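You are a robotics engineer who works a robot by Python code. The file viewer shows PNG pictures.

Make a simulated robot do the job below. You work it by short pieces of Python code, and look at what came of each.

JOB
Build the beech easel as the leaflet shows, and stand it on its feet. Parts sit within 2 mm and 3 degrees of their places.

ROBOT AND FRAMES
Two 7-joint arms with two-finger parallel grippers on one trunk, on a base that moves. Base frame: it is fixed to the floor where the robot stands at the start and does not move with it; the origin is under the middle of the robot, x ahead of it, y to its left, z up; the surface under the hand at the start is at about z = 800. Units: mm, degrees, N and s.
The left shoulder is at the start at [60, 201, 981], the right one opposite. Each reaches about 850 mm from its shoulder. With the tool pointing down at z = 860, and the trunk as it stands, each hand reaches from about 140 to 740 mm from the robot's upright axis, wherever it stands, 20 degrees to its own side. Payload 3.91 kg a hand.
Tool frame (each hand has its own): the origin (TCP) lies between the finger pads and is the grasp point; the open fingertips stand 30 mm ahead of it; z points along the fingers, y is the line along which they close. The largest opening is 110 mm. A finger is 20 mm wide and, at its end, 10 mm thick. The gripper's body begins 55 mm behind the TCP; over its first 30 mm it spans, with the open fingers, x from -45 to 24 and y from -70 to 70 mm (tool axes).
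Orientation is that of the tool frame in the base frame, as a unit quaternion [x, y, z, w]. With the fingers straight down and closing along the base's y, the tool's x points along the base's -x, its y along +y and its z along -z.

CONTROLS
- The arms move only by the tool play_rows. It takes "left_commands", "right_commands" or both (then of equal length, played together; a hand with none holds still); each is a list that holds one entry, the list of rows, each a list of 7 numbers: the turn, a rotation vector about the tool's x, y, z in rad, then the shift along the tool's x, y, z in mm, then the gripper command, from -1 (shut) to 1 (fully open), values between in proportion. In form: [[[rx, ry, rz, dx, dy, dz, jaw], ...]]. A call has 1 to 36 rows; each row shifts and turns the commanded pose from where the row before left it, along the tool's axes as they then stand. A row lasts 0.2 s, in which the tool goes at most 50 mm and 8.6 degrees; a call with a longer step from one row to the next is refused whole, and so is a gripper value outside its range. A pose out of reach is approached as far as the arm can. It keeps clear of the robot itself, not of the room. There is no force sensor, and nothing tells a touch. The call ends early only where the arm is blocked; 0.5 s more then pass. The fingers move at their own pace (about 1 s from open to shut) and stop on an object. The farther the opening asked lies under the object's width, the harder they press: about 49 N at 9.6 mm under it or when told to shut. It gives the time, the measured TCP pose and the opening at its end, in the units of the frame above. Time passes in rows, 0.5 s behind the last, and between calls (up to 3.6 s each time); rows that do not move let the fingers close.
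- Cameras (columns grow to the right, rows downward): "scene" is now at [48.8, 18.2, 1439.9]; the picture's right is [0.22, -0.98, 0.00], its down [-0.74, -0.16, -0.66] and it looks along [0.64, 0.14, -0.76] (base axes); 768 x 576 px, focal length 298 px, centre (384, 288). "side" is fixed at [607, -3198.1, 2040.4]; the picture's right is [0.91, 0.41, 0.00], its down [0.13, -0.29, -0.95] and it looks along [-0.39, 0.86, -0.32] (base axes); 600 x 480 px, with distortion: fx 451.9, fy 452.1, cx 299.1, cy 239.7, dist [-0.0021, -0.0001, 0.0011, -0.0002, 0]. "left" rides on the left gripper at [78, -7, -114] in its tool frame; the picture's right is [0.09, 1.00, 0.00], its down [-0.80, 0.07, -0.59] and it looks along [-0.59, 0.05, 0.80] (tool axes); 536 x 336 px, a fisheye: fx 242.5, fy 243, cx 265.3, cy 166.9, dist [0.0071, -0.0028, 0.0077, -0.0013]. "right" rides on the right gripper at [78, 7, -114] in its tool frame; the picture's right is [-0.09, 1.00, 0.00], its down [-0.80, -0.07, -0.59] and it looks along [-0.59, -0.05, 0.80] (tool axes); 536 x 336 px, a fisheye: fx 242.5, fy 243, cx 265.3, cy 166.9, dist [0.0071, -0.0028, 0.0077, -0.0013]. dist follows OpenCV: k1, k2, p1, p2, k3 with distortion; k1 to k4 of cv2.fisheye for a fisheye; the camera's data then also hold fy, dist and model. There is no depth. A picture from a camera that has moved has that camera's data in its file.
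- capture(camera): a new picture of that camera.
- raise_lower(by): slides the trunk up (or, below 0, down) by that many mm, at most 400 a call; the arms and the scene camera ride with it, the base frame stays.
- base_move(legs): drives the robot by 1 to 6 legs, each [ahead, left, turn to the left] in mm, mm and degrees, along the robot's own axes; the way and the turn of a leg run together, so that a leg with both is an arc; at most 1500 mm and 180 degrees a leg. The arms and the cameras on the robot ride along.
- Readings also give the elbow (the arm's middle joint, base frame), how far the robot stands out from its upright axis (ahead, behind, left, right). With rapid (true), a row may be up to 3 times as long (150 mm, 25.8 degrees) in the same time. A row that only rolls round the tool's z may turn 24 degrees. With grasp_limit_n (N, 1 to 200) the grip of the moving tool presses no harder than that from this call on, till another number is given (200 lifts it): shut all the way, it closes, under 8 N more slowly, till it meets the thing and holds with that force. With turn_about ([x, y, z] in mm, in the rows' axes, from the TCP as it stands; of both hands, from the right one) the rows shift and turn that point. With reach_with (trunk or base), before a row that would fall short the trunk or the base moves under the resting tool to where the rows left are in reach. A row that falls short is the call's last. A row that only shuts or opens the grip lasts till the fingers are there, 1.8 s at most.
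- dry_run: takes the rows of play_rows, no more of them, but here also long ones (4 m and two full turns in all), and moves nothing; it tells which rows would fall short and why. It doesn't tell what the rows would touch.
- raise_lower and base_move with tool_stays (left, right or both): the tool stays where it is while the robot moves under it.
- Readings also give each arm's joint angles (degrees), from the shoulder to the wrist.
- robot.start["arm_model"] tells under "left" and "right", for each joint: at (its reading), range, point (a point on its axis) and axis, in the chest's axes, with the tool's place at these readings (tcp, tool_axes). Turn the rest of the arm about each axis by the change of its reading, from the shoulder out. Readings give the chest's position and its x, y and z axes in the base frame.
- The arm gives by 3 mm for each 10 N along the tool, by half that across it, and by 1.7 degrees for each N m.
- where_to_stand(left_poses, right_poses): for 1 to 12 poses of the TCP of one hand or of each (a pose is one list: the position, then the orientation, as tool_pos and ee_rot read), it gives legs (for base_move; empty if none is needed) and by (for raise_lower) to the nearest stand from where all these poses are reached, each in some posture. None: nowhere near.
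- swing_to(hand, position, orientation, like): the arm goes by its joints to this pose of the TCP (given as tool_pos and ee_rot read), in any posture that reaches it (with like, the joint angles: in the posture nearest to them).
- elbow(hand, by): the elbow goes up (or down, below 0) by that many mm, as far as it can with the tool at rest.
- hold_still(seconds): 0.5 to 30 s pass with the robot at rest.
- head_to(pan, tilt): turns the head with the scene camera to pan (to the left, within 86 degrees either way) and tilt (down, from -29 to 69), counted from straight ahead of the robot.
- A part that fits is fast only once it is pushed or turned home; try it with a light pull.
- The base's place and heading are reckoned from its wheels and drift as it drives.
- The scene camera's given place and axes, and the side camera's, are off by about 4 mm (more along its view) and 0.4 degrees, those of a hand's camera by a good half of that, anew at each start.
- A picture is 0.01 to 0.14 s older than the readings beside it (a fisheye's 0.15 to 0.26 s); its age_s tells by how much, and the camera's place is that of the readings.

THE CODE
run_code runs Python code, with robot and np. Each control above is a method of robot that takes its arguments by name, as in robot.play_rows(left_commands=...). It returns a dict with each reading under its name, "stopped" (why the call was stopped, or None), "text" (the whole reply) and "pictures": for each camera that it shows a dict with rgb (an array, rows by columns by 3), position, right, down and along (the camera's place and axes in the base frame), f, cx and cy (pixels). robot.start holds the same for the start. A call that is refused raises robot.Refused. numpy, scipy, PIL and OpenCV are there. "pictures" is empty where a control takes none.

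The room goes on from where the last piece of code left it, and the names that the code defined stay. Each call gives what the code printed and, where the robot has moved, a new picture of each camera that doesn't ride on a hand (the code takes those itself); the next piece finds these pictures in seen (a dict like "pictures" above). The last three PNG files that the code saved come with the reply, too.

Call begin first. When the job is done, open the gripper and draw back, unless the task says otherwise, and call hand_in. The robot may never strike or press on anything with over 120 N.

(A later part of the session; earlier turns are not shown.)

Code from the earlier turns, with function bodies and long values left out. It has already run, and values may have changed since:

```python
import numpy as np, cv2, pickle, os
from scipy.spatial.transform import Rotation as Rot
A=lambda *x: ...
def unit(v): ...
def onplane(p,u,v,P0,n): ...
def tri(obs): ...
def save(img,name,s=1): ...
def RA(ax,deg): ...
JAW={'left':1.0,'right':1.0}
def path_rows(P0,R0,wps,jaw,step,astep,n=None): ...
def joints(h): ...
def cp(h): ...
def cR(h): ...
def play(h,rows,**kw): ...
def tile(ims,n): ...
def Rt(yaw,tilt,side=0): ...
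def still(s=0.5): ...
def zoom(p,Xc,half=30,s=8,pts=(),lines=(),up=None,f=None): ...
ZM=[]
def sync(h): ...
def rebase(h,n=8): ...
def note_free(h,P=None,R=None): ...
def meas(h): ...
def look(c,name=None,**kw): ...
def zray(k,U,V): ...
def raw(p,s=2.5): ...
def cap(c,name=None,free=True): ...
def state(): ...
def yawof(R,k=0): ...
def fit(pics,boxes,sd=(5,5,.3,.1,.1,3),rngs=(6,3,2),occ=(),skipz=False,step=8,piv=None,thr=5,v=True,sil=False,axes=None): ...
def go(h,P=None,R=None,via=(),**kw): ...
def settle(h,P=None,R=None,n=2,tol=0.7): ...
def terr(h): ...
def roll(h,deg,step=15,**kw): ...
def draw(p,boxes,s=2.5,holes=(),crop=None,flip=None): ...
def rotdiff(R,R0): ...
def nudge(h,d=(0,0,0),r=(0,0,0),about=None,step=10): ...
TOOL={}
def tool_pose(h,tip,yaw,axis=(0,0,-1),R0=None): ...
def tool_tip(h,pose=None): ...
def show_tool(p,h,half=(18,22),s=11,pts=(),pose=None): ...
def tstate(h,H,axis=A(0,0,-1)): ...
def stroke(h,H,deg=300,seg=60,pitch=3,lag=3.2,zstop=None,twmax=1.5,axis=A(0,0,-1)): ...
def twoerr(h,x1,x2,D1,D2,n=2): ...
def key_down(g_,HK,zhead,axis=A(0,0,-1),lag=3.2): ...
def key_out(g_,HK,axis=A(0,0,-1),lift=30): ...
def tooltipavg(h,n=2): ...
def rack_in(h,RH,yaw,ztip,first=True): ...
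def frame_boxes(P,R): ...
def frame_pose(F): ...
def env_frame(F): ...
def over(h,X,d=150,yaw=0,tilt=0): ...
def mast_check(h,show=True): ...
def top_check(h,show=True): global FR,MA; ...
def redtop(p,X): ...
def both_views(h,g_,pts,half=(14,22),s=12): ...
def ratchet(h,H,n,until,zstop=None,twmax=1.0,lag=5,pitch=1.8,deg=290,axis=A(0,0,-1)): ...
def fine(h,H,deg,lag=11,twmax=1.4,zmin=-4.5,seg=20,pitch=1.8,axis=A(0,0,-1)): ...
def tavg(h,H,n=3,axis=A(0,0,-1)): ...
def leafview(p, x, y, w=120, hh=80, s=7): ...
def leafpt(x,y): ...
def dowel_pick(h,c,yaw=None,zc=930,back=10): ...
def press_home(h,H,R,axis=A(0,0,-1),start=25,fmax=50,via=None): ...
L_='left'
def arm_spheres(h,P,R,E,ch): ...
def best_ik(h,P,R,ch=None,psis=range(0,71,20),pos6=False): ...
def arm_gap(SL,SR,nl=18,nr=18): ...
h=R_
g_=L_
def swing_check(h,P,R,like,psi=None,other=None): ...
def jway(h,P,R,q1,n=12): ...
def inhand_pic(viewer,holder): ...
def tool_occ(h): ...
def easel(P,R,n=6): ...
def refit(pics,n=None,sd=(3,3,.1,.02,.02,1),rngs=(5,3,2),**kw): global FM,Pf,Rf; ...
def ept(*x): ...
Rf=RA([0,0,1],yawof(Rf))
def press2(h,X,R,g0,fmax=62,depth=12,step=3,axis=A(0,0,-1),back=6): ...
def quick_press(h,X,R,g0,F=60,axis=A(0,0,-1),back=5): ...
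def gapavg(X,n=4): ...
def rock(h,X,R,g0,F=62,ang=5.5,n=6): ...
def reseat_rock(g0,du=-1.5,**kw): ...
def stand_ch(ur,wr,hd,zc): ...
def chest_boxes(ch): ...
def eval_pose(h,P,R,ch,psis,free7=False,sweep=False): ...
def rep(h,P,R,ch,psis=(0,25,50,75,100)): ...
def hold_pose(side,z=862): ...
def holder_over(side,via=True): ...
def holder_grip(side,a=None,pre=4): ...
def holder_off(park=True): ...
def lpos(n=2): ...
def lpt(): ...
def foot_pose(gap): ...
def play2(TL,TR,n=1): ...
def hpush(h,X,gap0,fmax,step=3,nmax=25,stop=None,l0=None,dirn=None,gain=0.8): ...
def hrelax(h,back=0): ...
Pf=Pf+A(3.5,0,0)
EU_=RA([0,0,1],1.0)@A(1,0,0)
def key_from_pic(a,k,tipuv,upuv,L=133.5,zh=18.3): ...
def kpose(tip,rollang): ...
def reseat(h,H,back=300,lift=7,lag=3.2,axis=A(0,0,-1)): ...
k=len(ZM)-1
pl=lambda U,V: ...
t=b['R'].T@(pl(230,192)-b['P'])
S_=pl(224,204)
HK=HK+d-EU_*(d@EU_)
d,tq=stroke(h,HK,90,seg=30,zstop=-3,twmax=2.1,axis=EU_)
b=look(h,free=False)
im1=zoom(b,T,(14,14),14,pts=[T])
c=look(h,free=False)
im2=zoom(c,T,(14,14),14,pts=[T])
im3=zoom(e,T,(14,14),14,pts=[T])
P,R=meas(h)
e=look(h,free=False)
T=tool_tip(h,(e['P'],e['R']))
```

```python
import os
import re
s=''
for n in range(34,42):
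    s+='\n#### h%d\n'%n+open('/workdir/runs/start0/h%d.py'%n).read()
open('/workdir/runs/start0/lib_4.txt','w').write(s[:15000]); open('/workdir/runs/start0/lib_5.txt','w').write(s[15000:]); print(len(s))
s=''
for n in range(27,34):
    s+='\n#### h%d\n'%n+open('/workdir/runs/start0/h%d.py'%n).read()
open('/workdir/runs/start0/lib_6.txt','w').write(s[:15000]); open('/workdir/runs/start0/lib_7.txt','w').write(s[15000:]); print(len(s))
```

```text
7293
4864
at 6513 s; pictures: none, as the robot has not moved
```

View /workdir/runs/start0/lib_4.txt

```text
     1	
     2	#### h34
     3	
     4	def quick_press(h,X,R,g0,F=60,axis=A(0,0,-1),back=5):
     5	    P=A(X)-axis*(30+g0+back)
     6	    play(h,path_rows(cp(h),cR(h),[(P,R)],JAW[h],20,5)+path_rows(P,R,[(P+axis*(back+3),R)],JAW[h],4,5)+path_rows(P+axis*(back+3),R,[(P+axis*(back+0.3*F),R)],JAW[h],2.5,5)); still()
     7	    gs=[]
     8	    for i in range(3):
     9	        gs.append(-(fingertip(h)-X)@axis); still()
    10	    g=float(np.mean(gs)); Fm=(g-(g0-0.3*F))/0.3
    11	    play(h,path_rows(cp(h),cR(h),[(P,R)],JAW[h],12,5)); return g,Fm
    12	
    13	#### h35
    14	
    15	def rock(h,X,R,g0,F=62,ang=5.5,n=6):
    16	    P=A(X)+A(0,0,30+g0-0.3*F); rows=path_rows(cp(h),cR(h),[(P,R)],JAW[h],4,5); a=np.radians(ang); J=JAW[h]
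    17	    rows+=[[a,0,0,0,0,0,J],[0,0,0,0,0,0,J]]
    18	    for k in range(2*n-1):
    19	        s=-1 if k%2==0 else 1; rows+=[[s*a,0,0,0,0,0,J],[s*a,0,0,0,0,0,J],[0,0,0,0,0,0,J]]
    20	    rows+=[[a,0,0,0,0,0,J]]
    21	    r=play(h,[[float(x) for x in r] for r in rows])
    22	    if r['stopped']: return None
    23	    g=gapavg(X,2); print('gap %.2f F %.0f'%(g,(g-g0)/.3+F),'lat',(fingertip(h)-X)[:2]); return g
    24	
    25	#### h36
    26	
    27	def stand_ch(ur,wr,hd,zc): return A(ur,wr,zc),RA([0,0,1],hd)
    28	def chest_boxes(ch):
    29	    C,Rc=ch; return [[C,Rc,A(-130,-300,-225),A(150,300,-120)],[C,Rc,A(-130,-200,-225),A(190,200,-120)],[C,Rc,A(-290,-90,-1000),A(-120,90,200)],[C,Rc,A(-90,-40,-120),A(0,40,600)]]
    30	def eval_pose(h,P,R,ch,psis,free7=False,sweep=False):
    31	    best=None
    32	    for t in ARM[h].ik(P,R,ch,psis):
    33	        q=t[2]; rg=ARM[h].rg
    34	        if abs(q[2])>120: continue
    35	        m=np.minimum(q-rg[:,0],rg[:,1]-q); m=m[:6].min() if free7 else m.min()
    36	        if sweep: m=min(m,abs(q[5])*1.5)
    37	        S=arm_spheres(h,P,R,t[3],ch)[4:]
    38	        if sweep: S=np.r_[S,[[*(P+R@A(0,0,-120)),110]]]
    39	        c=min((boxdist(S[:,:3],b)-S[:,3]).min() for b in chest_boxes(ch))
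    40	        sc=min(m,c*0.8+10)
    41	        if best is None or sc>best[0]: best=(sc,m,c,t[1],q,t[3])
    42	    return best
    43	
    44	#### h37
    45	
    46	def hold_pose(side,z=862): return ept(20,110*side,z-828),Rt(yawof(Rf),0)
    47	def holder_over(side,via=True):
    48	    P,R=hold_pose(side)
    49	    if abs(ST['left_opening']-46)>4: grip('left',46)
    50	    cgo('left',A(P[0]-15,P[1],1065),R,seg=120,aseg=25); cgo('left',P+A(0,0,50),R,seg=80); settle('left',n=1); return look('left')
    51	def holder_grip(side,a=None,pre=4):
    52	    P,R=hold_pose(side)
    53	    if a is not None:
    54	        b=fit([a],FM,sd=(2,3,.1,.02,.02,1),rngs=(5,3,2)); Pq,Rq=frame_pose(b); Q=Pq+Rq@A(20,110*side,0); P=A(P[0],Q[1],P[2])
    55	    go('left',P,R,step=12); settle('left',n=1); grip('left',25); grip('left',0); nudge('left',(0,0,-pre),step=2); print('holder',ST['left_opening'],terr('left'))
    56	    HOLD.update(P=P,R=R,pre=pre)
    57	def holder_off(park=True):
    58	    P,R=HOLD['P'],HOLD['R']; Pm,Rm=meas('left'); play('left',path_rows(cp('left'),cR('left'),[(Pm,R)],JAW['left'],4,4)); grip('left',44)
    59	    move('left',Pm+A(0,0,50),R,free=False,step=20); sync('left'); cgo('left',A(P[0]-15,P[1],1075),R,seg=90)
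    60	HOLD={}
    61	
    62	#### h38
    63	
    64	def lpt():
    65	    P,R=meas('left'); return P+R[:,2]*18
    66	def hpush(h,X,gap0,fmax,step=3,nmax=25,stop=None,l0=None):
    67	    """push along +u on the held easel; logs gap (less the holder's give) and force"""
    68	    dirn=A(1,0,0); P0,R0=cp(h),cR(h); Pm0,Rm0=meas(h); xt=Rm0.T@(A(X)-Pm0); arm=R0@xt; l0=lpt() if l0 is None else l0
    69	    Ct=R0@np.diag([.15,.15,.3])@R0.T
    70	    def defl(F):
    71	        th=1.7*np.cross(arm,F*dirn)/1000; dT=Ct@(F*dirn); return dT,th,(dT+np.cross(np.radians(th),arm))@dirn
    72	    c=defl(1.)[2]; s=0; F=0; log=[]
    73	    for i in range(nmax):
    74	        s+=step; Fn=max(0,F+(step/c*0.4 if F>6 else 0)); dT,th,ax=defl(Fn)
    75	        r=play(h,path_rows(cp(h),cR(h),[(P0+dirn*(s-ax)+dT,rv(th)@R0)],JAW[h],20,4)); still()
    76	        Pm,Rm=meas(h); D=Pm+Rm@xt-A(X); got=D@dirn; dl=(lpt()-l0)@dirn; F=max(0,(s-got)/c); g=gap0-got+dl
    77	        log.append('%.1f:%dN(%.1f)'%(g,F,dl))
    78	        if r['stopped'] or F>fmax or (stop is not None and g<stop): break
    79	    print('hpush',' '.join(log),'| lat',D[1:],'rot',rotdiff(Rm,Rm0))
    80	    PUSH.update(P0=P0,R0=R0,dirn=dirn,got=got,F=F,dl=dl); return g,F
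    81	def hrelax(h,back=0):
    82	    play(h,path_rows(cp(h),cR(h),[(PUSH['P0']+PUSH['dirn']*(PUSH['got']-0.55*max(PUSH['dl'],0)-back),PUSH['R0'])],JAW[h],5,4)); still()
    83	
    84	#### h39
    85	
    86	def play2(TL,TR,n=1):
    87	    rl=path_rows(cp('left'),cR('left'),[TL],JAW['left'],20,4,n=n); rr=path_rows(cp('right'),cR('right'),[TR],JAW['right'],20,4,n=n)
    88	    r=upd(robot.play_rows(left_commands=[rl],right_commands=[rr])); _apply('left',rl); _apply('right',rr)
    89	    if r['stopped']: print('STOPPED',r['stopped']); sync('left'); sync('right')
    90	    return r
    91	def hpush(h,X,gap0,fmax,step=3,nmax=25,stop=None,l0=None,dirn=None,gain=0.8):
    92	    """push along the easel's axis; the holder pulls against it; logs gap (less the holder's give) and force"""
    93	    dirn=A(1,0,0) if dirn is None else dirn; P0,R0=cp(h),cR(h); Pm0,Rm0=meas(h); xt=Rm0.T@(A(X)-Pm0); arm=R0@xt; l0=lpt() if l0 is None else l0
    94	    Ct=R0@np.diag([.15,.15,.3])@R0.T; PL,RL_=cp('left'),cR('left'); back=0
    95	    def defl(F):
    96	        th=1.7*np.cross(arm,F*dirn)/1000; dT=Ct@(F*dirn); return dT,th,(dT+np.cross(np.radians(th),arm))@dirn
    97	    c=defl(1.)[2]; s=0; F=0; log=[]
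    98	    for i in range(nmax):
    99	        s+=step; Fn=max(0,F+(step/c*0.4 if F>6 else 0)); dT,th,ax=defl(Fn)
   100	        r=play2((PL-dirn*back,RL_),(P0+dirn*(s-ax)+dT,rv(th)@R0)); still()
   101	        Pm,Rm=meas(h); D=Pm+Rm@xt-A(X); got=D@dirn; dl=(lpt()-l0)@dirn; F=max(0,(s-got)/c); g=gap0-got+dl
   102	        log.append('%.1f:%dN(%.1f/%.0f)'%(g,F,dl,back))
   103	        if r['stopped'] or F>fmax or (stop is not None and g<stop): break
   104	        back=float(np.clip(back+np.clip(gain*dl,-1,2.0),0,0.3*F))
   105	    print('hpush',' '.join(log),'| lat',D[1:],'rot',rotdiff(Rm,Rm0))
   106	    PUSH.update(P0=P0,R0=R0,dirn=dirn,got=got,F=F,dl=dl,PL=PL,RL=RL_,stopped=r['stopped']); return g,F
   107	def hrelax(h,back=0):
   108	    U=PUSH
   109	    if U['stopped']: nudge(h,-U['dirn']*back); return
   110	    play2((U['PL']+U['dirn']*max(U['dl'],0),U['RL']),(U['P0']+U['dirn']*(U['got']-back),U['R0']),n=4); still()
   111	
   112	#### h40
   113	
   114	def key_from_pic(a,k,tipuv,upuv,L=133.5,zh=18.3):
   115	    P,R=a['P'],a['R']; p,u,v=zray(k,*tipuv); t=R.T@(onplane(p,u,v,P+R[:,2]*L,R[:,2])-P)
   116	    p,u,v=zray(k,*upuv); d=R.T@ray(p,u,v); o=R.T@(p['position']-P)
   117	    sx=t[0]/(L-zh); s=(sx*(o[2]-zh)-o[0])/(d[0]-sx*d[2]); X=o+d*s
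   118	    sy=0.5*(t[1]-X[1])/(L-X[2])+0.5*t[1]/(L-zh); print('tip',t,'upper',X)
   119	    return [t,unit([sx,sy,1])]
   120	
   121	#### h41
   122	
   123	def reseat(h,H,back=300,lift=7,lag=3.2,axis=A(0,0,-1)):
   124	    z0,l0,tw=tstate(h,H,axis); t,ax=TOOL[h]; J=JAW[h]; P,R=cp(h),cR(h); tip=P+R@t; un=max(tw,0)+0.4
   125	    def about(R,tip,deg): R2=R@Rot.from_rotvec(ax*np.radians(deg)).as_matrix(); return tip-R2@t,R2
   126	    P1,R1=about(R,tip,-un); rows=path_rows(P,R,[(P1,R1)],J,10,8); tip2=tip-axis*(l0+lift); P2=tip2-R1@t
   127	    rows+=path_rows(P1,R1,[(P2,R1)],J,6,8)+[[0,0,0,0,0,0,J]]
   128	    n=int(np.ceil((back-un)/23)); rows+=[[0,0,float(-np.radians((back-un)/n)),0,0,0,J]]*n
   129	    R3=R1@RA([0,0,1],-(back-un)); P4,R4=about(R,tip2,-back); rows+=path_rows(P2,R3,[(P4,R4)],J,10,8)
   130	    r=play(h,rows)
   131	    if r['stopped']: raise RuntimeError('reseat stopped')
   132	    still(); t_=tool_tip(h); off=(t_-H)-axis*((t_-H)@axis); c=-off*0.6 if np.linalg.norm(off)>1.0 else off*0
   133	    P5=cp(h)+c+axis*(lift-3.5); rows=path_rows(cp(h),cR(h),[(cp(h)+c,cR(h)),(P5,cR(h))],J,4,4)+path_rows(P5,cR(h),[(P5+axis*(3.5+lag),cR(h))],J,2.5,4)
   134	    play(h,rows); still(); z2,l2,_=tstate(h,H,axis); return z0,z2,l2,off
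   135	
```

View /workdir/runs/start0/lib_6.txt

```text
     1	
     2	#### h27
     3	
     4	def dowel_pick(h,c,yaw=None,zc=930,back=10):
     5	    R=Rt(0 if yaw is None else yaw,45); P,_=pick_pose(A(c[0],c[1],804),RA([0,0,1],0 if yaw is None else yaw)@A(1,0,0),back)
     6	    grip(h,40); cgo(h,P+A(-10,0,zc-P[2]+70),R,seg=80); cgo(h,P+A(0,0,70),R,seg=80); settle(h,n=1); a=look(h)
     7	    C,d,L=find_dowel(a,c,w=56); 
     8	    if abs(L-32)>3.5: raise RuntimeError('dowel not seen well')
     9	    if yaw is not None: d=RA([0,0,1],yaw)@A(1,0,0)
    10	    P,R=pick_pose(C,d,back); print('clear',clear(h,P,R)[:2])
    11	    a2=pick_pin(h,C,d,30,4,back,pre=40); return a,a2
    12	def press_home(h,H,R,axis=A(0,0,-1),start=25,fmax=50,via=None):
    13	    axis=A(axis); grip(h,0); P=H-axis*(30+start)
    14	    go(h,P-axis*20,R); go(h,P,R,step=10); settle(h,n=1); t=fingertip(h); g=-(t-H)@axis
    15	    got,F=push(h,t,axis,30,fmax,step=2.5,gap0=g); move(h,P-axis*25,R,free=False,step=15); return g-got
    16	
    17	#### h28
    18	
    19	def arm_spheres(h,P,R,E,ch):
    20	    C,Rc=ch; return spheres(h,P,R,E,C+Rc@ARM[h].S)
    21	def best_ik(h,P,R,ch=None,psis=range(0,71,20),pos6=False):
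    22	    L=[t for t in ARM[h].ik(P,R,ch,psis) if abs(t[2][2])<100 and (not pos6 or t[2][5]>0)]
    23	    return L[0] if L else None
    24	def arm_gap(SL,SR,nl=18,nr=18):
    25	    D=np.linalg.norm(SL[:,None,:3]-SR[None,:,:3],axis=2)-SL[:,None,3]-SR[None,:,3]
    26	    return min(D[:nl].min(),D[:,:nr].min())
    27	
    28	#### h29
    29	
    30	def swing_check(h,P,R,like,psi=None,other=None):
    31	    L=ARM[h].ik(P,R,None,range(-40,91,5) if psi is None else [psi]); t=min(L,key=lambda t:np.abs(t[2]-A(like)).sum()); q1=t[2]; q0=joints(h); C,Rc=chest()
    32	    o='left' if h=='right' else 'right'; So=spheres(o,pos(o),rot(o),A(ST[o+'_elbow']),shoulder(o))
    33	    worst=(999,); wl=(999,); wo=999; wlo=999; wself=999; pts=[]
    34	    for s in np.linspace(0,1,25):
    35	        E,W,T,Rr=ARM[h].fk(q0+(q1-q0)*s); Tw=C+Rc@T; Rw=Rc@Rr; Sp=spheres(h,Tw,Rw,C+Rc@E,shoulder(h)); pts.append(Tw)
    36	        for n,b in ENV.items():
    37	            d=boxdist(Sp[:,:3],b)-Sp[:,3]; worst=min(worst,(round(float(d.min())),n,int(d.argmin()),round(s,2)))
    38	        wo=min(wo,(np.linalg.norm(Sp[:,None,:3]-So[None,:,:3],axis=2)-Sp[:,None,3]-So[None,:,3]).min())
    39	        if HELD.get(h) is not None:
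    40	            X=held_pts(h)@Rw.T+Tw
    41	            for n,b in ENV.items(): wl=min(wl,(round(float(boxdist(X,b).min())),n,round(s,2)))
    42	            wlo=min(wlo,(np.linalg.norm(X[:,None]-So[None,:,:3],axis=2)-So[None,:,3]).min())
    43	            wself=min(wself,(np.linalg.norm(X[:,None]-Sp[None,:16,:3],axis=2)-Sp[None,:16,3]).min())
    44	    pts=np.array(pts); print('q',q0.round(),'->',q1.round(),'m%.0f'%t[0],'arm',worst,'other %.0f'%wo,'load',wl,'load-other %.0f self %.0f'%(wlo,wself),'tcp',pts.min(0).round(),pts.max(0).round())
    45	    return q1
    46	
    47	#### h30
    48	
    49	def jway(h,P,R,q1,n=12):
    50	    q0=joints(h); C,Rc=chest(); W=[]
    51	    def fk(q):
    52	        E,Wr,T,Rr=ARM[h].fk(q); return C+Rc@T,Rc@Rr
    53	    Pa,Ra=fk(q0); Pb,Rb=fk(A(q1)); e0=cp(h)-Pa; e1=A(P)-Pb; r0=Rot.from_matrix(cR(h)@Ra.T).as_rotvec(); r1=Rot.from_matrix(R@Rb.T).as_rotvec()
    54	    for s in np.linspace(0,1,n+1)[1:]:
    55	        T,Rr=fk(q0+(A(q1)-q0)*s); W.append((T+e0*(1-s)+e1*s,Rot.from_rotvec(r0*(1-s)+r1*s).as_matrix()@Rr))
    56	    return W
    57	
    58	#### h31
    59	
    60	def inhand_pic(viewer,holder):
    61	    """picture of the viewer's camera, re-expressed in the holder's tool frame"""
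    62	    p=look(viewer); ps=[meas(holder),(still(),meas(holder))[1]]
    63	    P=np.mean([x[0] for x in ps],0); R=Rot.from_matrix([x[1] for x in ps]).mean().as_matrix()
    64	    q=dict(p); q['position']=R.T@(p['position']-P)
    65	    for k in('right','down','along'): q[k]=R.T@p[k]
    66	    q['P']=R.T@(p['P']-P); q['R']=R.T@p['R']; return q
    67	def tool_occ(h): return [(np.zeros(3),np.eye(3),lo,hi) for lo,hi in hand_boxes(ST[h+'_opening'])]
    68	
    69	#### h32
    70	
    71	def easel(P,R,n=6):
    72	    """boxes of the easel; frame axes: x to the top, y from the right stile to the left one, z to the front"""
    73	    P=A(P); B=frame_boxes(P,R); Y=np.stack([R[:,1],R[:,2],R[:,0]],1)
    74	    B.append(box(P+R@A(100.3,-0.8,19),R,MAST)); B.append(box(P+R@A(-120,0,50.5),Y,LEDGE)); B.append(box(P+R@A(240.3,-0.8,28+CLAMP[1]/2),Y,CLAMP))
    75	    Z=np.stack([R[:,2],R[:,1],-R[:,0]],1)
    76	    B.append(box(P+R@A(-180,110,0),Z,FOOT)); B.append(box(P+R@A(-180,-110,0),Z,FOOT))
    77	    return B[:n]
    78	def refit(pics,n=None,sd=(3,3,.1,.02,.02,1),rngs=(5,3,2),**kw):
    79	    global FM,Pf,Rf
    80	    n=n or len(FM); F=fit(pics,easel(Pf,Rf,n),sd=sd,rngs=rngs,**kw); P,R=frame_pose(F)
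    81	    Pf=A(P[0],P[1],828); Rf=RA([0,0,1],yawof(R)); FM=easel(Pf,Rf,n); env_frame(FM); print('easel',Pf,'yaw %.2f'%yawof(Rf))
    82	def ept(*x): return Pf+Rf@A(*x)
    83	CLAMP=(120,32,20)
    84	
    85	#### h33
    86	
    87	def press2(h,X,R,g0,fmax=62,depth=12,step=3,axis=A(0,0,-1),back=6):
    88	    """fingertip press on X (its place when seated); the face now stands about g0 above it"""
    89	    P=A(X)-axis*(30+g0+back); go(h,P,R,step=10,free=False); still(); t=fingertip(h); g=-(t-X)@axis
    90	    got,F=push(h,t,axis,back+depth,fmax,step=step,gap0=g); r=g-got
    91	    move(h,A(X)-axis*(30+g0+back),R,free=False,step=10); return r
    92	
```

```python
state(); print(TOOL[h],HK,EU_,Pf,yawof(Rf)); print(terr(h),terr(g_))
import inspect
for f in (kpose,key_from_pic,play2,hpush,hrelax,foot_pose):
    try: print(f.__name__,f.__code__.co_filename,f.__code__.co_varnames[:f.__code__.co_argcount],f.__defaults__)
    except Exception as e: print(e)
a=cap(h,free=False); b=cap(g_,free=False); s=cap('scene')
save(tile([raw(a,1.8),raw(b,1.8)],2),'a.png'); save(s['rgb'],'b.png',1.5); save(show_tool(a,h,(25,25),12,pts=[HK]),'c.png')
```

```text
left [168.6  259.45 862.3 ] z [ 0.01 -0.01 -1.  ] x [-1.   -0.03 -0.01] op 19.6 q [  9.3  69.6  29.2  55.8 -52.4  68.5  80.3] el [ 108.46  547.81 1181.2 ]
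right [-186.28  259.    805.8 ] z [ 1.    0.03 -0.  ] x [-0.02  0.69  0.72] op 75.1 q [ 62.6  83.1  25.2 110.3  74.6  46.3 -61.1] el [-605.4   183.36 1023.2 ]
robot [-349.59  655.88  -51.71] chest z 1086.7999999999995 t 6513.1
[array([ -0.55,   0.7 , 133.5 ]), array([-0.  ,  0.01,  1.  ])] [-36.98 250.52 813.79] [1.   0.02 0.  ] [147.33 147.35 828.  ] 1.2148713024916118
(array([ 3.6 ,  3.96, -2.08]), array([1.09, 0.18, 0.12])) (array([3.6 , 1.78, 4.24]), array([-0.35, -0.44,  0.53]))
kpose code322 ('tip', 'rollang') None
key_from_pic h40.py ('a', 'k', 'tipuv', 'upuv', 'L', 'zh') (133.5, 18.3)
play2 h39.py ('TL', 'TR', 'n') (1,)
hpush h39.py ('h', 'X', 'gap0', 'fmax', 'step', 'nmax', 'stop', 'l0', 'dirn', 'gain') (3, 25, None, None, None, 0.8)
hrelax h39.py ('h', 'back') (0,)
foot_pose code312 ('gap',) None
at 6513 s; pictures: a.png, b.png, c.png
```

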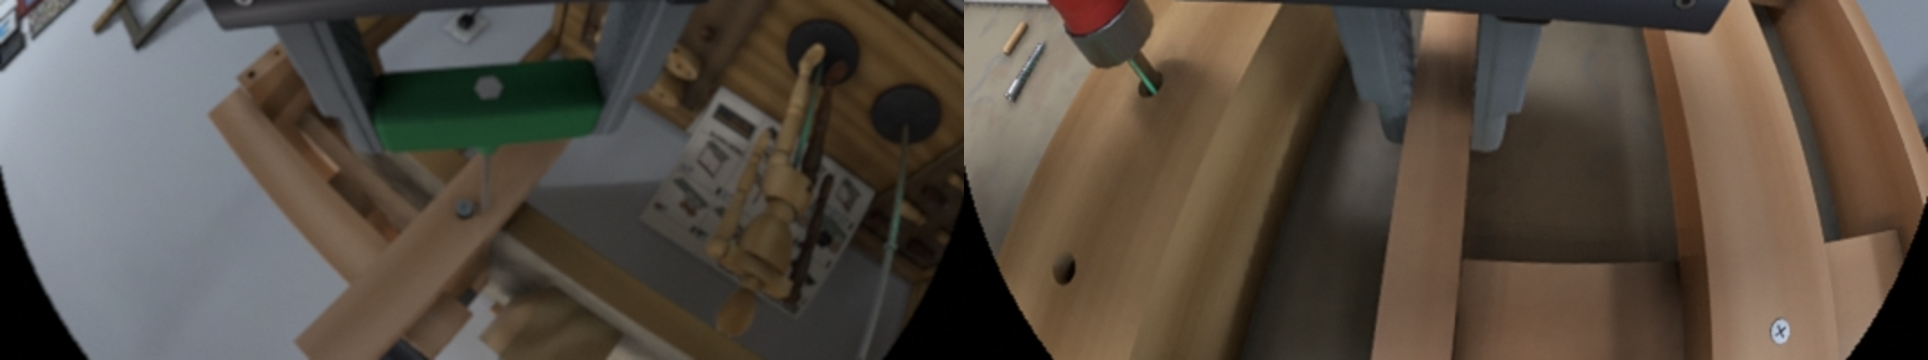

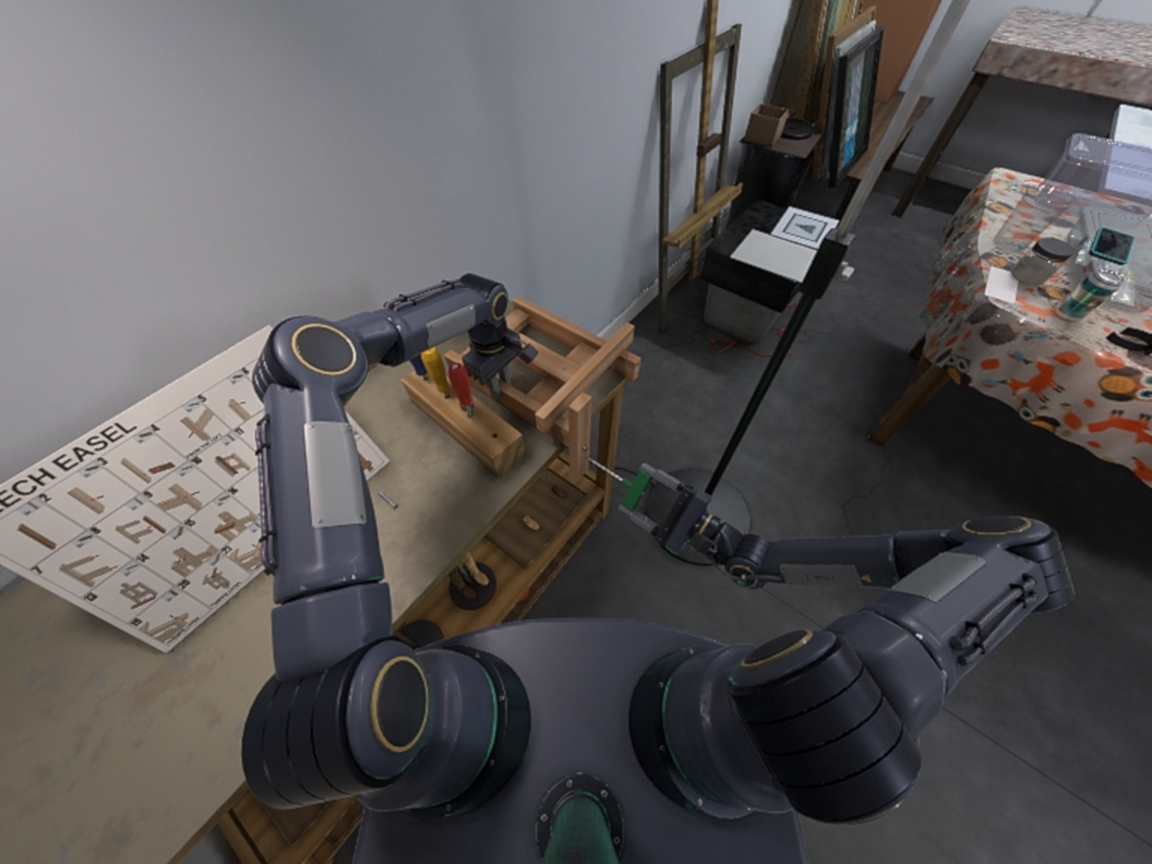

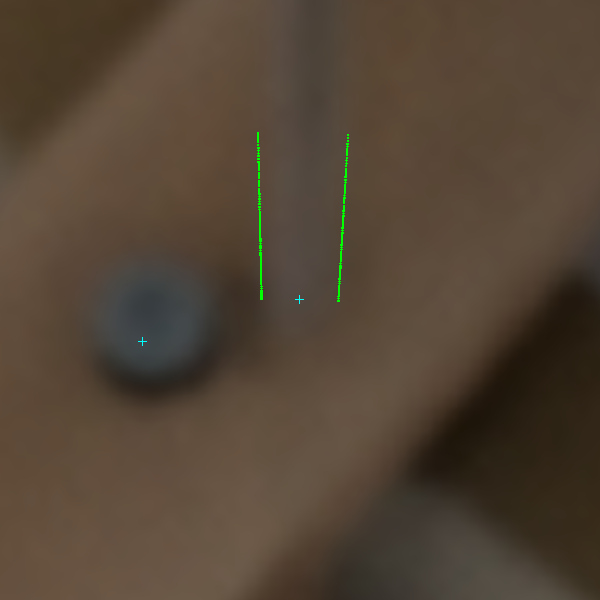

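```python
import time
t0=time.time()
sync(h); print(terr(h))
TOOL[h]=[A(2.3,0.3,133.5),unit([0.018,0.003,1])]
P,R=kpose(HK-EU_*20,135); print(P,cp(h),rotdiff(R,cR(h)))
go(h,P,R,step=6); print(settle(h,n=2))
V=[]
def enh(im,lo=2,hi=99.5):
    f=im.astype(np.float32); a,b=np.percentile(f,lo),np.percentile(f,hi); return np.clip((f-a)/(b-a)*255,0,255).astype(np.uint8)
ims=[]
for ra in (135,225,45):
    if ra!=135:
        roll(h,ra-cur,step=23)
        P,R=kpose(HK-EU_*20,ra); go(h,P,R,step=6); settle(h,n=1)
    cur=ra
    a=look(h); V.append(a); T=tool_tip(h,(a['P'],a['R']))
    ims.append(enh(zoom(a,HK-EU_*6,(18,24),14,pts=[T,HK])))
    print(ra,terr(h),joints(h))
save(tile(ims,3),'a.png'); print(time.time()-t0)
```

```text
(array([0., 0., 0.]), array([0., 0., 0.]))
[-190.49  248.2   813.58] [-186.56  258.82  806.32] [-1.11  0.47 -1.31]
(array([-0.27,  0.37, -0.27]), array([ 0.07, -0.12, -0.02]))
135 (array([-0.27,  0.38, -0.32]), array([ 0.08, -0.12, -0.02])) [ 63.3  81.4  26.2 111.1  75.7  45.9 -61.8]
225 (array([ 0.76, -0.29,  0.26]), array([-0.  ,  0.27, -0.04])) [ 56.   77.8  19.5 110.8  80.2  52.9  28.4]
45 (array([-0.52,  1.29,  0.4 ]), array([-0.1 , -0.02, -0.04])) [  74.2   88.7   37.   110.3   59.8   34.5 -143.1]
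92.56364893913269
at 6524 s; pictures: scene, side, a.png
```

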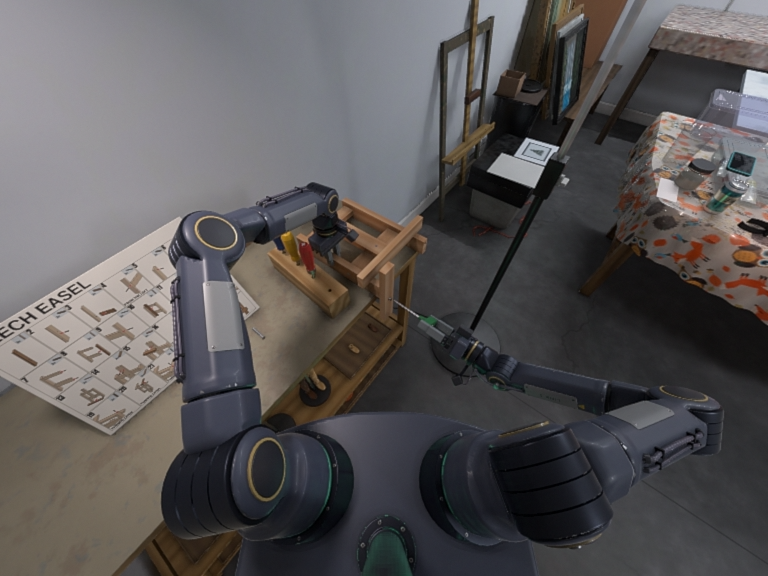

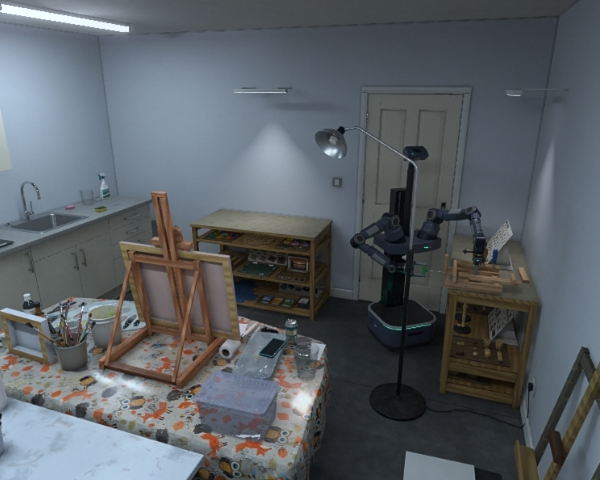

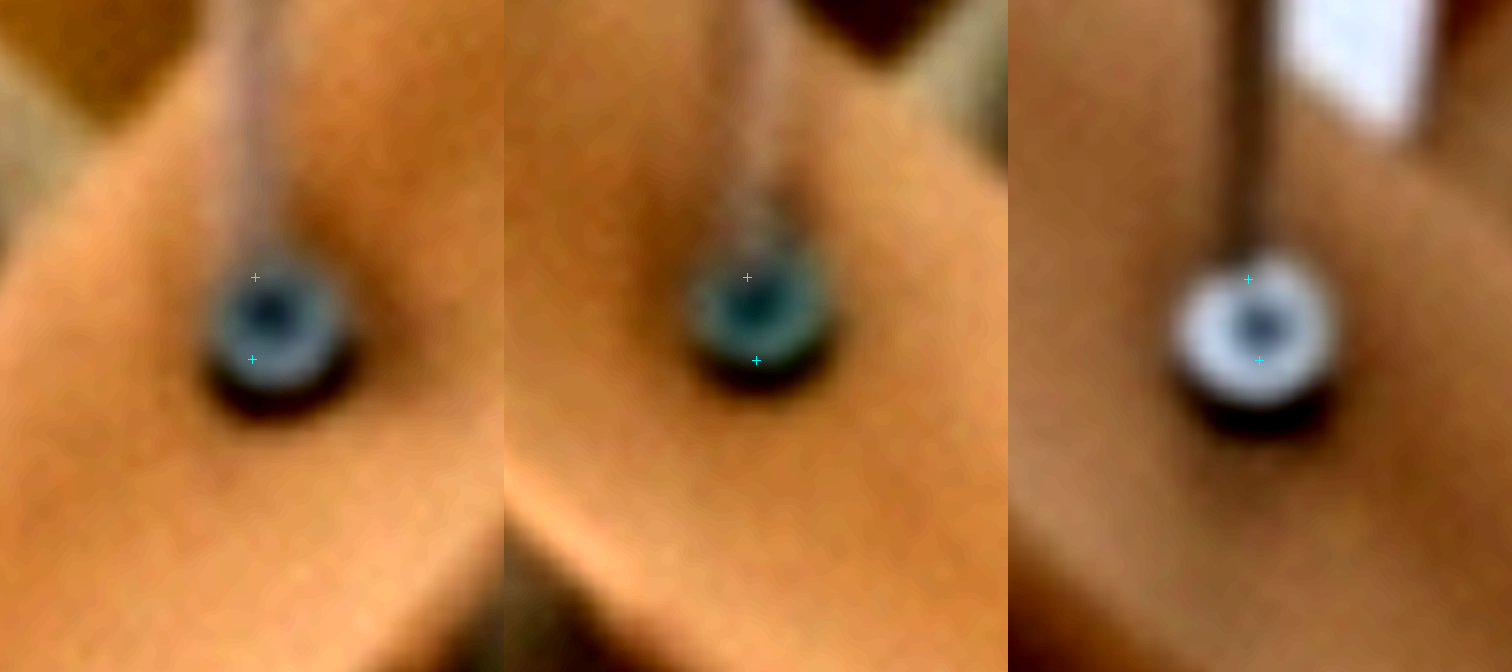

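```python
obs=[zray(-3,273,319),zray(-2,254.5,301.5),zray(-1,249,328.5)]
X,r=tri(obs); print(X,r,'rel HK',X-HK)
for o in obs: print(onplane(*o,X,EU_))
```

```text
[-47.98 251.37 813.21] [array([0.3, 0. ]), array([-0. ,  0.1]), array([ 0. , -0.2])] rel HK [-10.99   0.85  -0.58]
[-47.98 251.64 813.03]
[-47.97 251.23 813.29]
[-47.97 251.21 813.33]
at 6524 s; pictures: none, as the robot has not moved
```

```python
t0=time.time()
TOOL[h]=[A(1.9,0.2,133.5),unit([0.015,0.002,1])]
HK=X+EU_*7
P,R=kpose(HK-EU_*11,45); go(h,P,R,step=4); settle(h,n=1)
l0=lpt()
key_down(h,HK,7,axis=EU_,lag=3.2); print('left moved',lpt()-l0)
a=look(h,free=False); im1=enh(zoom(a,HK-EU_*6,(18,24),14,pts=[tool_tip(h),HK]))
nudge(h,EU_*4,step=2); print(tstate(h,HK,EU_),lpt()-l0,terr(h))
d,tq=stroke(h,HK,300,seg=60,zstop=-6,twmax=2.1,axis=EU_)
print(lpt()-l0,terr(h))
a=look(h,free=False); im2=enh(zoom(a,HK-EU_*6,(18,24),14,pts=[tool_tip(h),HK]))
save(tile([im1,im2],2),'a.png'); print(time.time()-t0)
```

```text
lat [-0.    0.19 -0.21] gap 2.0
(7.176165762187181, 3.651415855770599, 0.021574624050802713)
left moved [ 0.01 -0.1  -0.02]
(6.4345846569716425, 6.904865208969914, -0.01842080410261597) [ 0.61 -0.55 -0.01] (array([-6.9 , -0.36, -0.85]), array([0.02, 0.16, 0.65]))
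   2.5/0.7 1.7/0.9 2.1/0.8 2.4/1.4 1.4/1.5 lag 3.4
[ 1.54 -0.3   0.3 ] (array([-3.38, -0.94,  0.02]), array([-1.55,  0.04,  0.02]))
125.25856900215149
at 6546 s; pictures: scene, side, a.png
```

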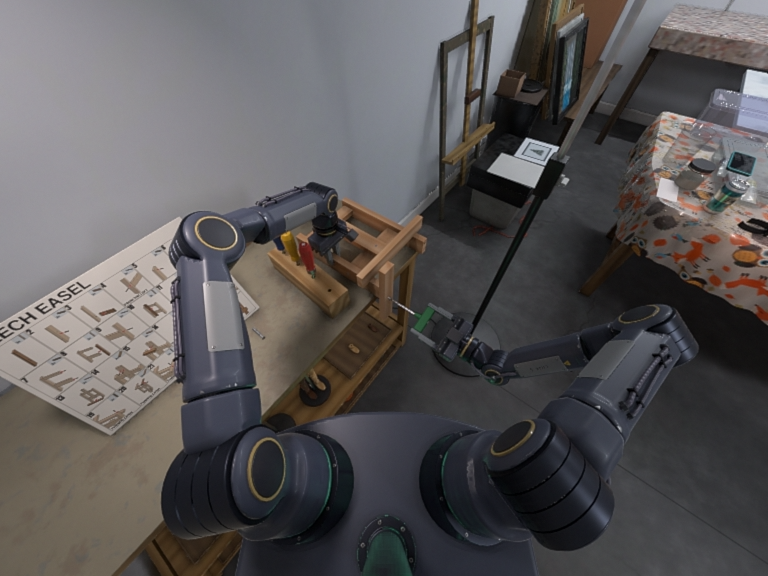

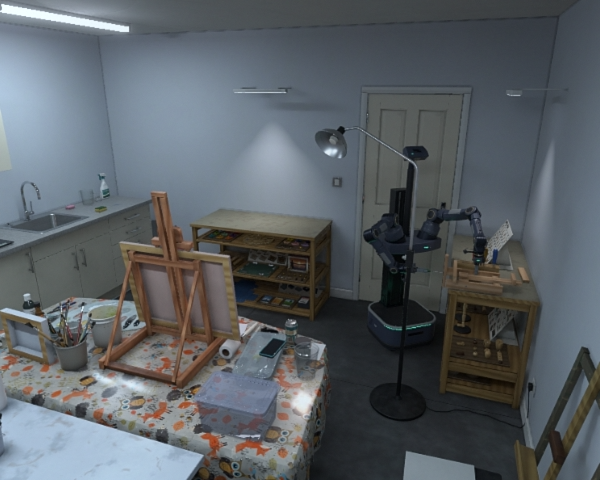

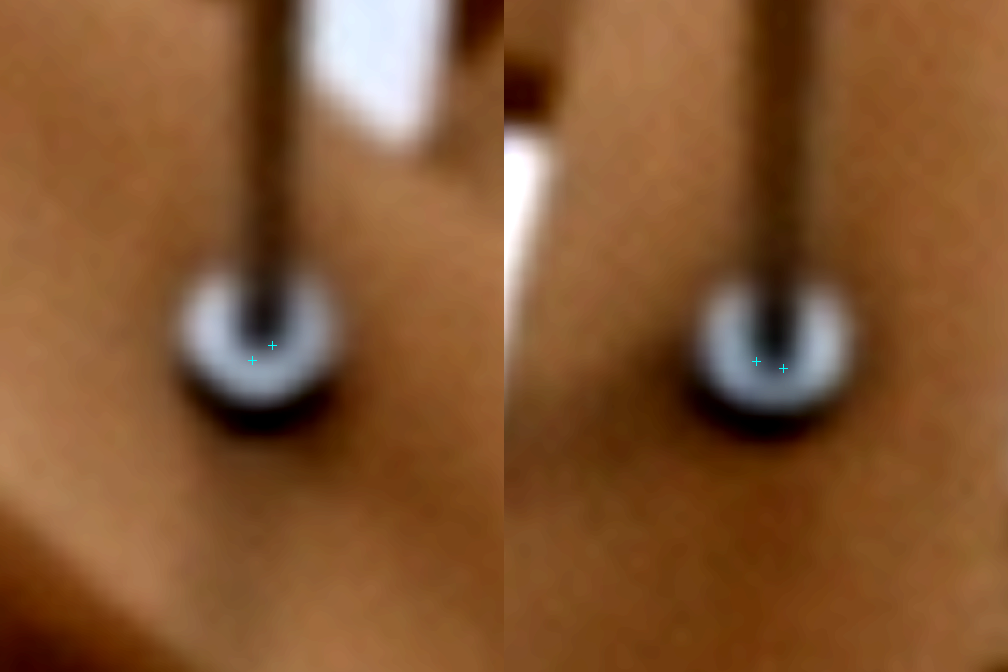

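```python
def kout(h,H,lift=11,axis=None):
    axis=EU_ if axis is None else axis
    z0,l0,tw=tstate(h,H,axis); t,ax=TOOL[h]; J=JAW[h]; P,R=cp(h),cR(h); tip=P+R@t; un=max(tw,0)+0.2
    R1=R@Rot.from_rotvec(ax*np.radians(-un)).as_matrix(); P1=tip-R1@t
    rows=path_rows(P,R,[(P1,R1)],J,10,8)+path_rows(P1,R1,[(P1-axis*(l0+lift),R1)],J,5,8)
    play(h,rows); still(); z,l,tw2=tstate(h,H,axis); return z0,z,l,tw2
def kback(h,H,gap,ra0=45,ra1=345):
    n=int(np.ceil((ra1-ra0)/23)); rows=[[0,0,float(-np.radians((ra1-ra0)/n)),0,0,0,JAW[h]]]*n
    R3=cR(h)@RA([0,0,1],-(ra1-ra0)); P,R=kpose(H-EU_*gap,ra0)
    rows+=path_rows(cp(h),R3,[(P,R)],JAW[h],6,8)
    r=play(h,rows)
    if r['stopped']: raise RuntimeError('kback stopped')
    still(); e=terr(h); return e
t0=time.time()
print(kout(h,HK)); print('left',lpt()-l0, terr(h))
a=look(h); im1=enh(zoom(a,HK-EU_*6,(18,24),14,pts=[tool_tip(h),HK]))
print(kback(h,HK,13)); b=cap(h); im2=enh(zoom(b,HK-EU_*6,(18,24),14,pts=[tool_tip(h),HK]))
save(tile([im1,im2],2),'a.png'); print(time.time()-t0)
```

```text
(1.3360951828799201, 12.270908590645517, -0.06475537999912587, -0.155756508003018)
left [ 0.39 -0.55 -0.34] (array([ 0.07, -0.49, -0.1 ]), array([ 0.15,  0.12, -0.02]))
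(array([-0.  ,  0.34,  0.77]), array([0.05, 0.12, 0.11]))
38.59918832778931
at 6552 s; pictures: scene, side, a.png
```

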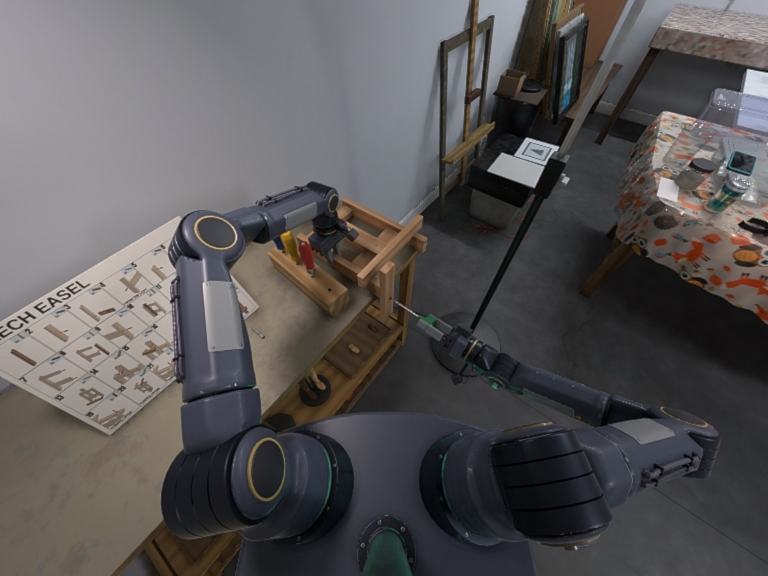

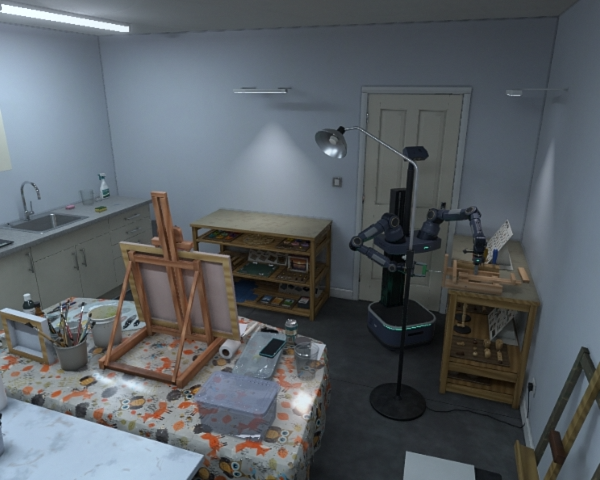

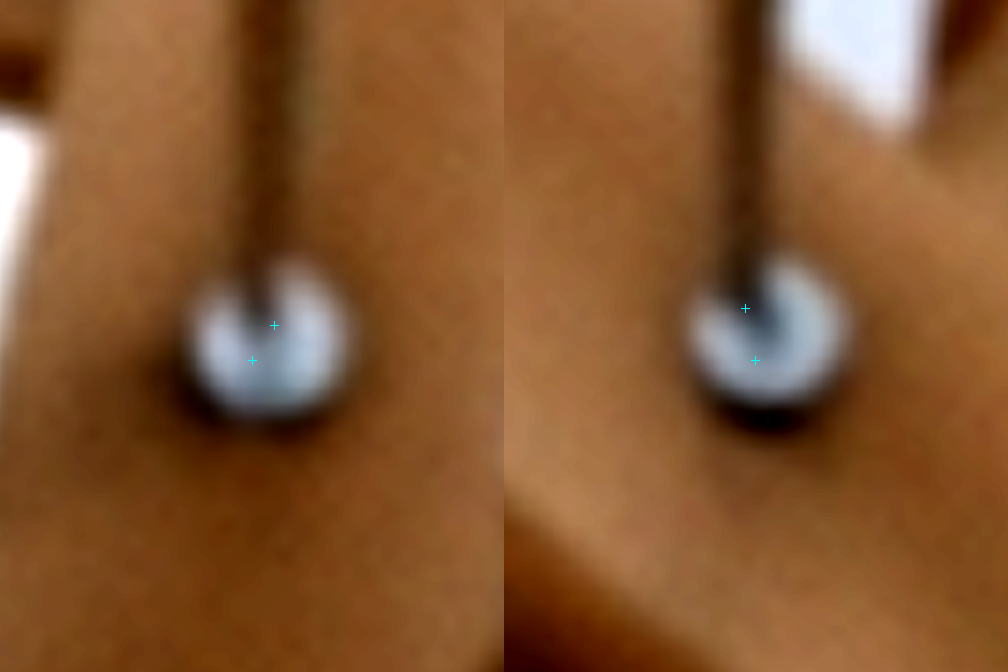

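```python
def kin(h,H,zh,lag=3.5):
    """key from just above the head (height zh) into the socket"""
    t=tool_tip(h)-H; lat=t-EU_*(t@EU_); c=-lat*0.6 if np.linalg.norm(lat)>0.8 else lat*0
    g=-t@EU_-zh; P=cp(h)+c; R=cR(h); J=JAW[h]
    rows=path_rows(cp(h),R,[(P+EU_*(g-1.5),R)],J,5,4)+path_rows(P+EU_*(g-1.5),R,[(P+EU_*(g+3.5+lag),R)],J,2.8,4)
    play(h,rows); still(); return tstate(h,H,EU_),lat
def kcycle(h,H,zh,twmax=2.1,zstop=-3.5,seg=75,back=True):
    st,lat=kin(h,H,zh); print('in',np.round(st,1),'lat',lat.round(1),'left %.1f'%((lpt()-l0)@EU_))
    d,tq=stroke(h,H,300,seg=seg,zstop=zstop,twmax=twmax,axis=EU_); dl=(lpt()-l0)@EU_
    if tq: return None,d
    z0,z,l,tw=kout(h,H); print('out %.1f -> %.1f lag %.1f tw %.1f left %.1f'%(z0,z,l,tw,dl))
    if abs(l)>1.5: raise RuntimeError('key seems stuck')
    zh=z0+dl+3.3
    if back:
        e=kback(h,H,zh+7); note_free(h,*meas(h)); rebase(h,4)
    return zh,300
t0=time.time()
zh=5.5
for k in range(2):
    zh,d=kcycle(h,HK,zh)
    if zh is None: break
a=look(h,free=False); save(enh(zoom(a,HK-EU_*3,(18,24),14,pts=[tool_tip(h),HK])),'a.png'); print(zh,d,time.time()-t0)
```

```text
in [2.7 4.2 0.9] lat [-0.   0.6  0.5] left 0.5
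   2.5/1.9 2.1/1.7 0.5/1.8 0.3/1.6 lag 3.3
out 0.3 -> 13.1 lag 1.8 tw -0.1 left 0.7
Traceback (most recent call last):
  File "code342", line 20, in <module>
    zh,d=kcycle(h,HK,zh)
         ~~~~~~^^^^^^^^^
  File "code342", line 12, in kcycle
    if abs(l)>1.5: raise RuntimeError('key seems stuck')
                   ^^^^^^^^^^^^^^^^^^^^^^^^^^^^^^^^^^^^^
RuntimeError: key seems stuck
at 6567 s; pictures: scene, side
```

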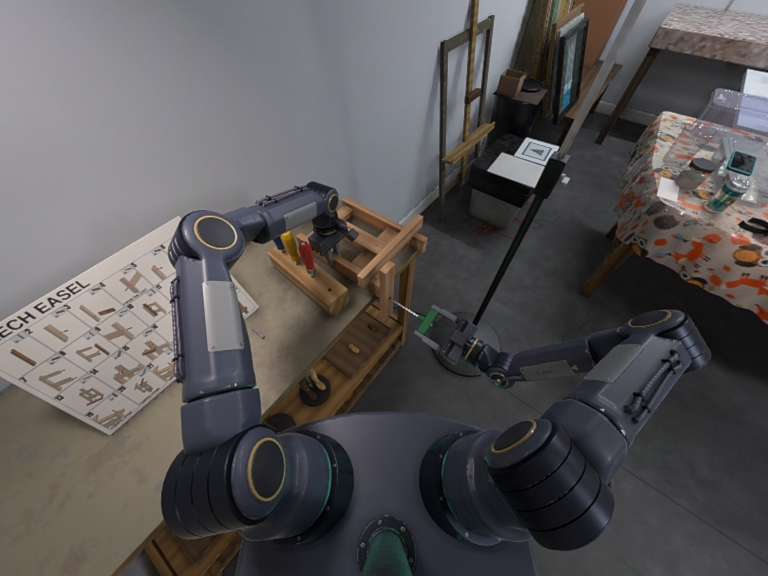

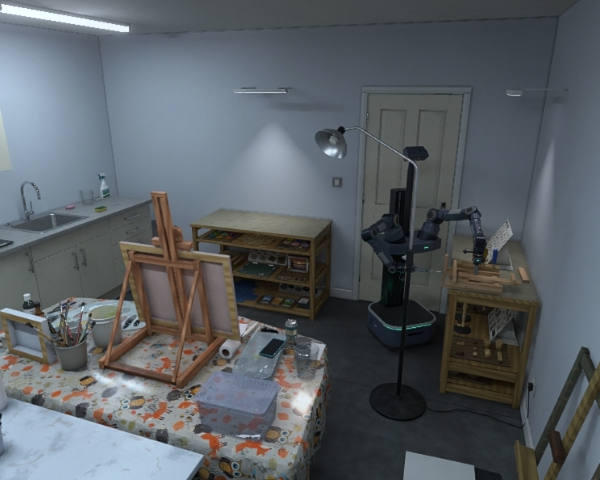

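```python
t0=time.time()
sync(h); a=look(h); im1=enh(zoom(a,HK-EU_*3,(18,24),14,pts=[tool_tip(h),HK]))
print(kback(h,HK,14,ra0=195,ra1=345)); b=cap(h); im2=enh(zoom(b,HK-EU_*3,(18,24),14,pts=[tool_tip(h),HK]))
print(kback(h,HK,12,ra0=45,ra1=195)); c=cap(h); im3=enh(zoom(c,HK-EU_*3,(18,24),14,pts=[tool_tip(h),HK]))
save(tile([im1,im2,im3],3),'a.png')
Fq=fit([a,b,c],easel(Pf,Rf,8),sd=(3,3,1,.2,.2,1),rngs=(5,3,2)); Pq,Rq=frame_pose(Fq); print(Pq,yawof(Rq),'face',Pq+Rq@A(-190,110,-15),'HK',HK)
ft=fit([a,b,c],Fq[7],sd=(2,2,2,3,1,1),rngs=(3,2),occ=[[x[0],x[1],x[2]-1,x[3]+1] for x in Fq[:7]]); print('foot rel',Rq.T@(ft[0]-Fq[7][0]),Rq.T@rotdiff(ft[1],Fq[7][1]))
save(tile([draw(p,Fq,1.8) for p in (a,b,c)],2),'b.png'); print(time.time()-t0)
```

```text
(array([ 0.55, -0.05,  0.67]), array([0.02, 0.17, 0.1 ]))
(array([0.99, 1.3 , 0.35]), array([ 0.07, -0.16, -0.12]))
fit d [3.48 0.5  0.42 0.22 0.2  0.62] n 529 med px 0.50 sd [0.21 0.17 0.15 0.03 0.07 0.06] -> P [148.47 257.82 828.42] yaw 1.83
[151.99 147.88 827.98] 1.833144472991058 face [-41.48 251.8  814.06] HK [-40.98 251.49 813.21]
fit d [ 0.62 -0.05  0.05 -0.09 -1.35  0.36] n 122 med px 0.57 sd [0.33 0.08 0.26 0.07 0.3  0.52] -> P [-30.82 252.02 829.07] yaw -173.69
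foot rel [ 0.62 -0.07  0.05] [-0.14 -1.35  0.36]
45.83772587776184
at 6573 s; pictures: scene, side, a.png, b.png
```

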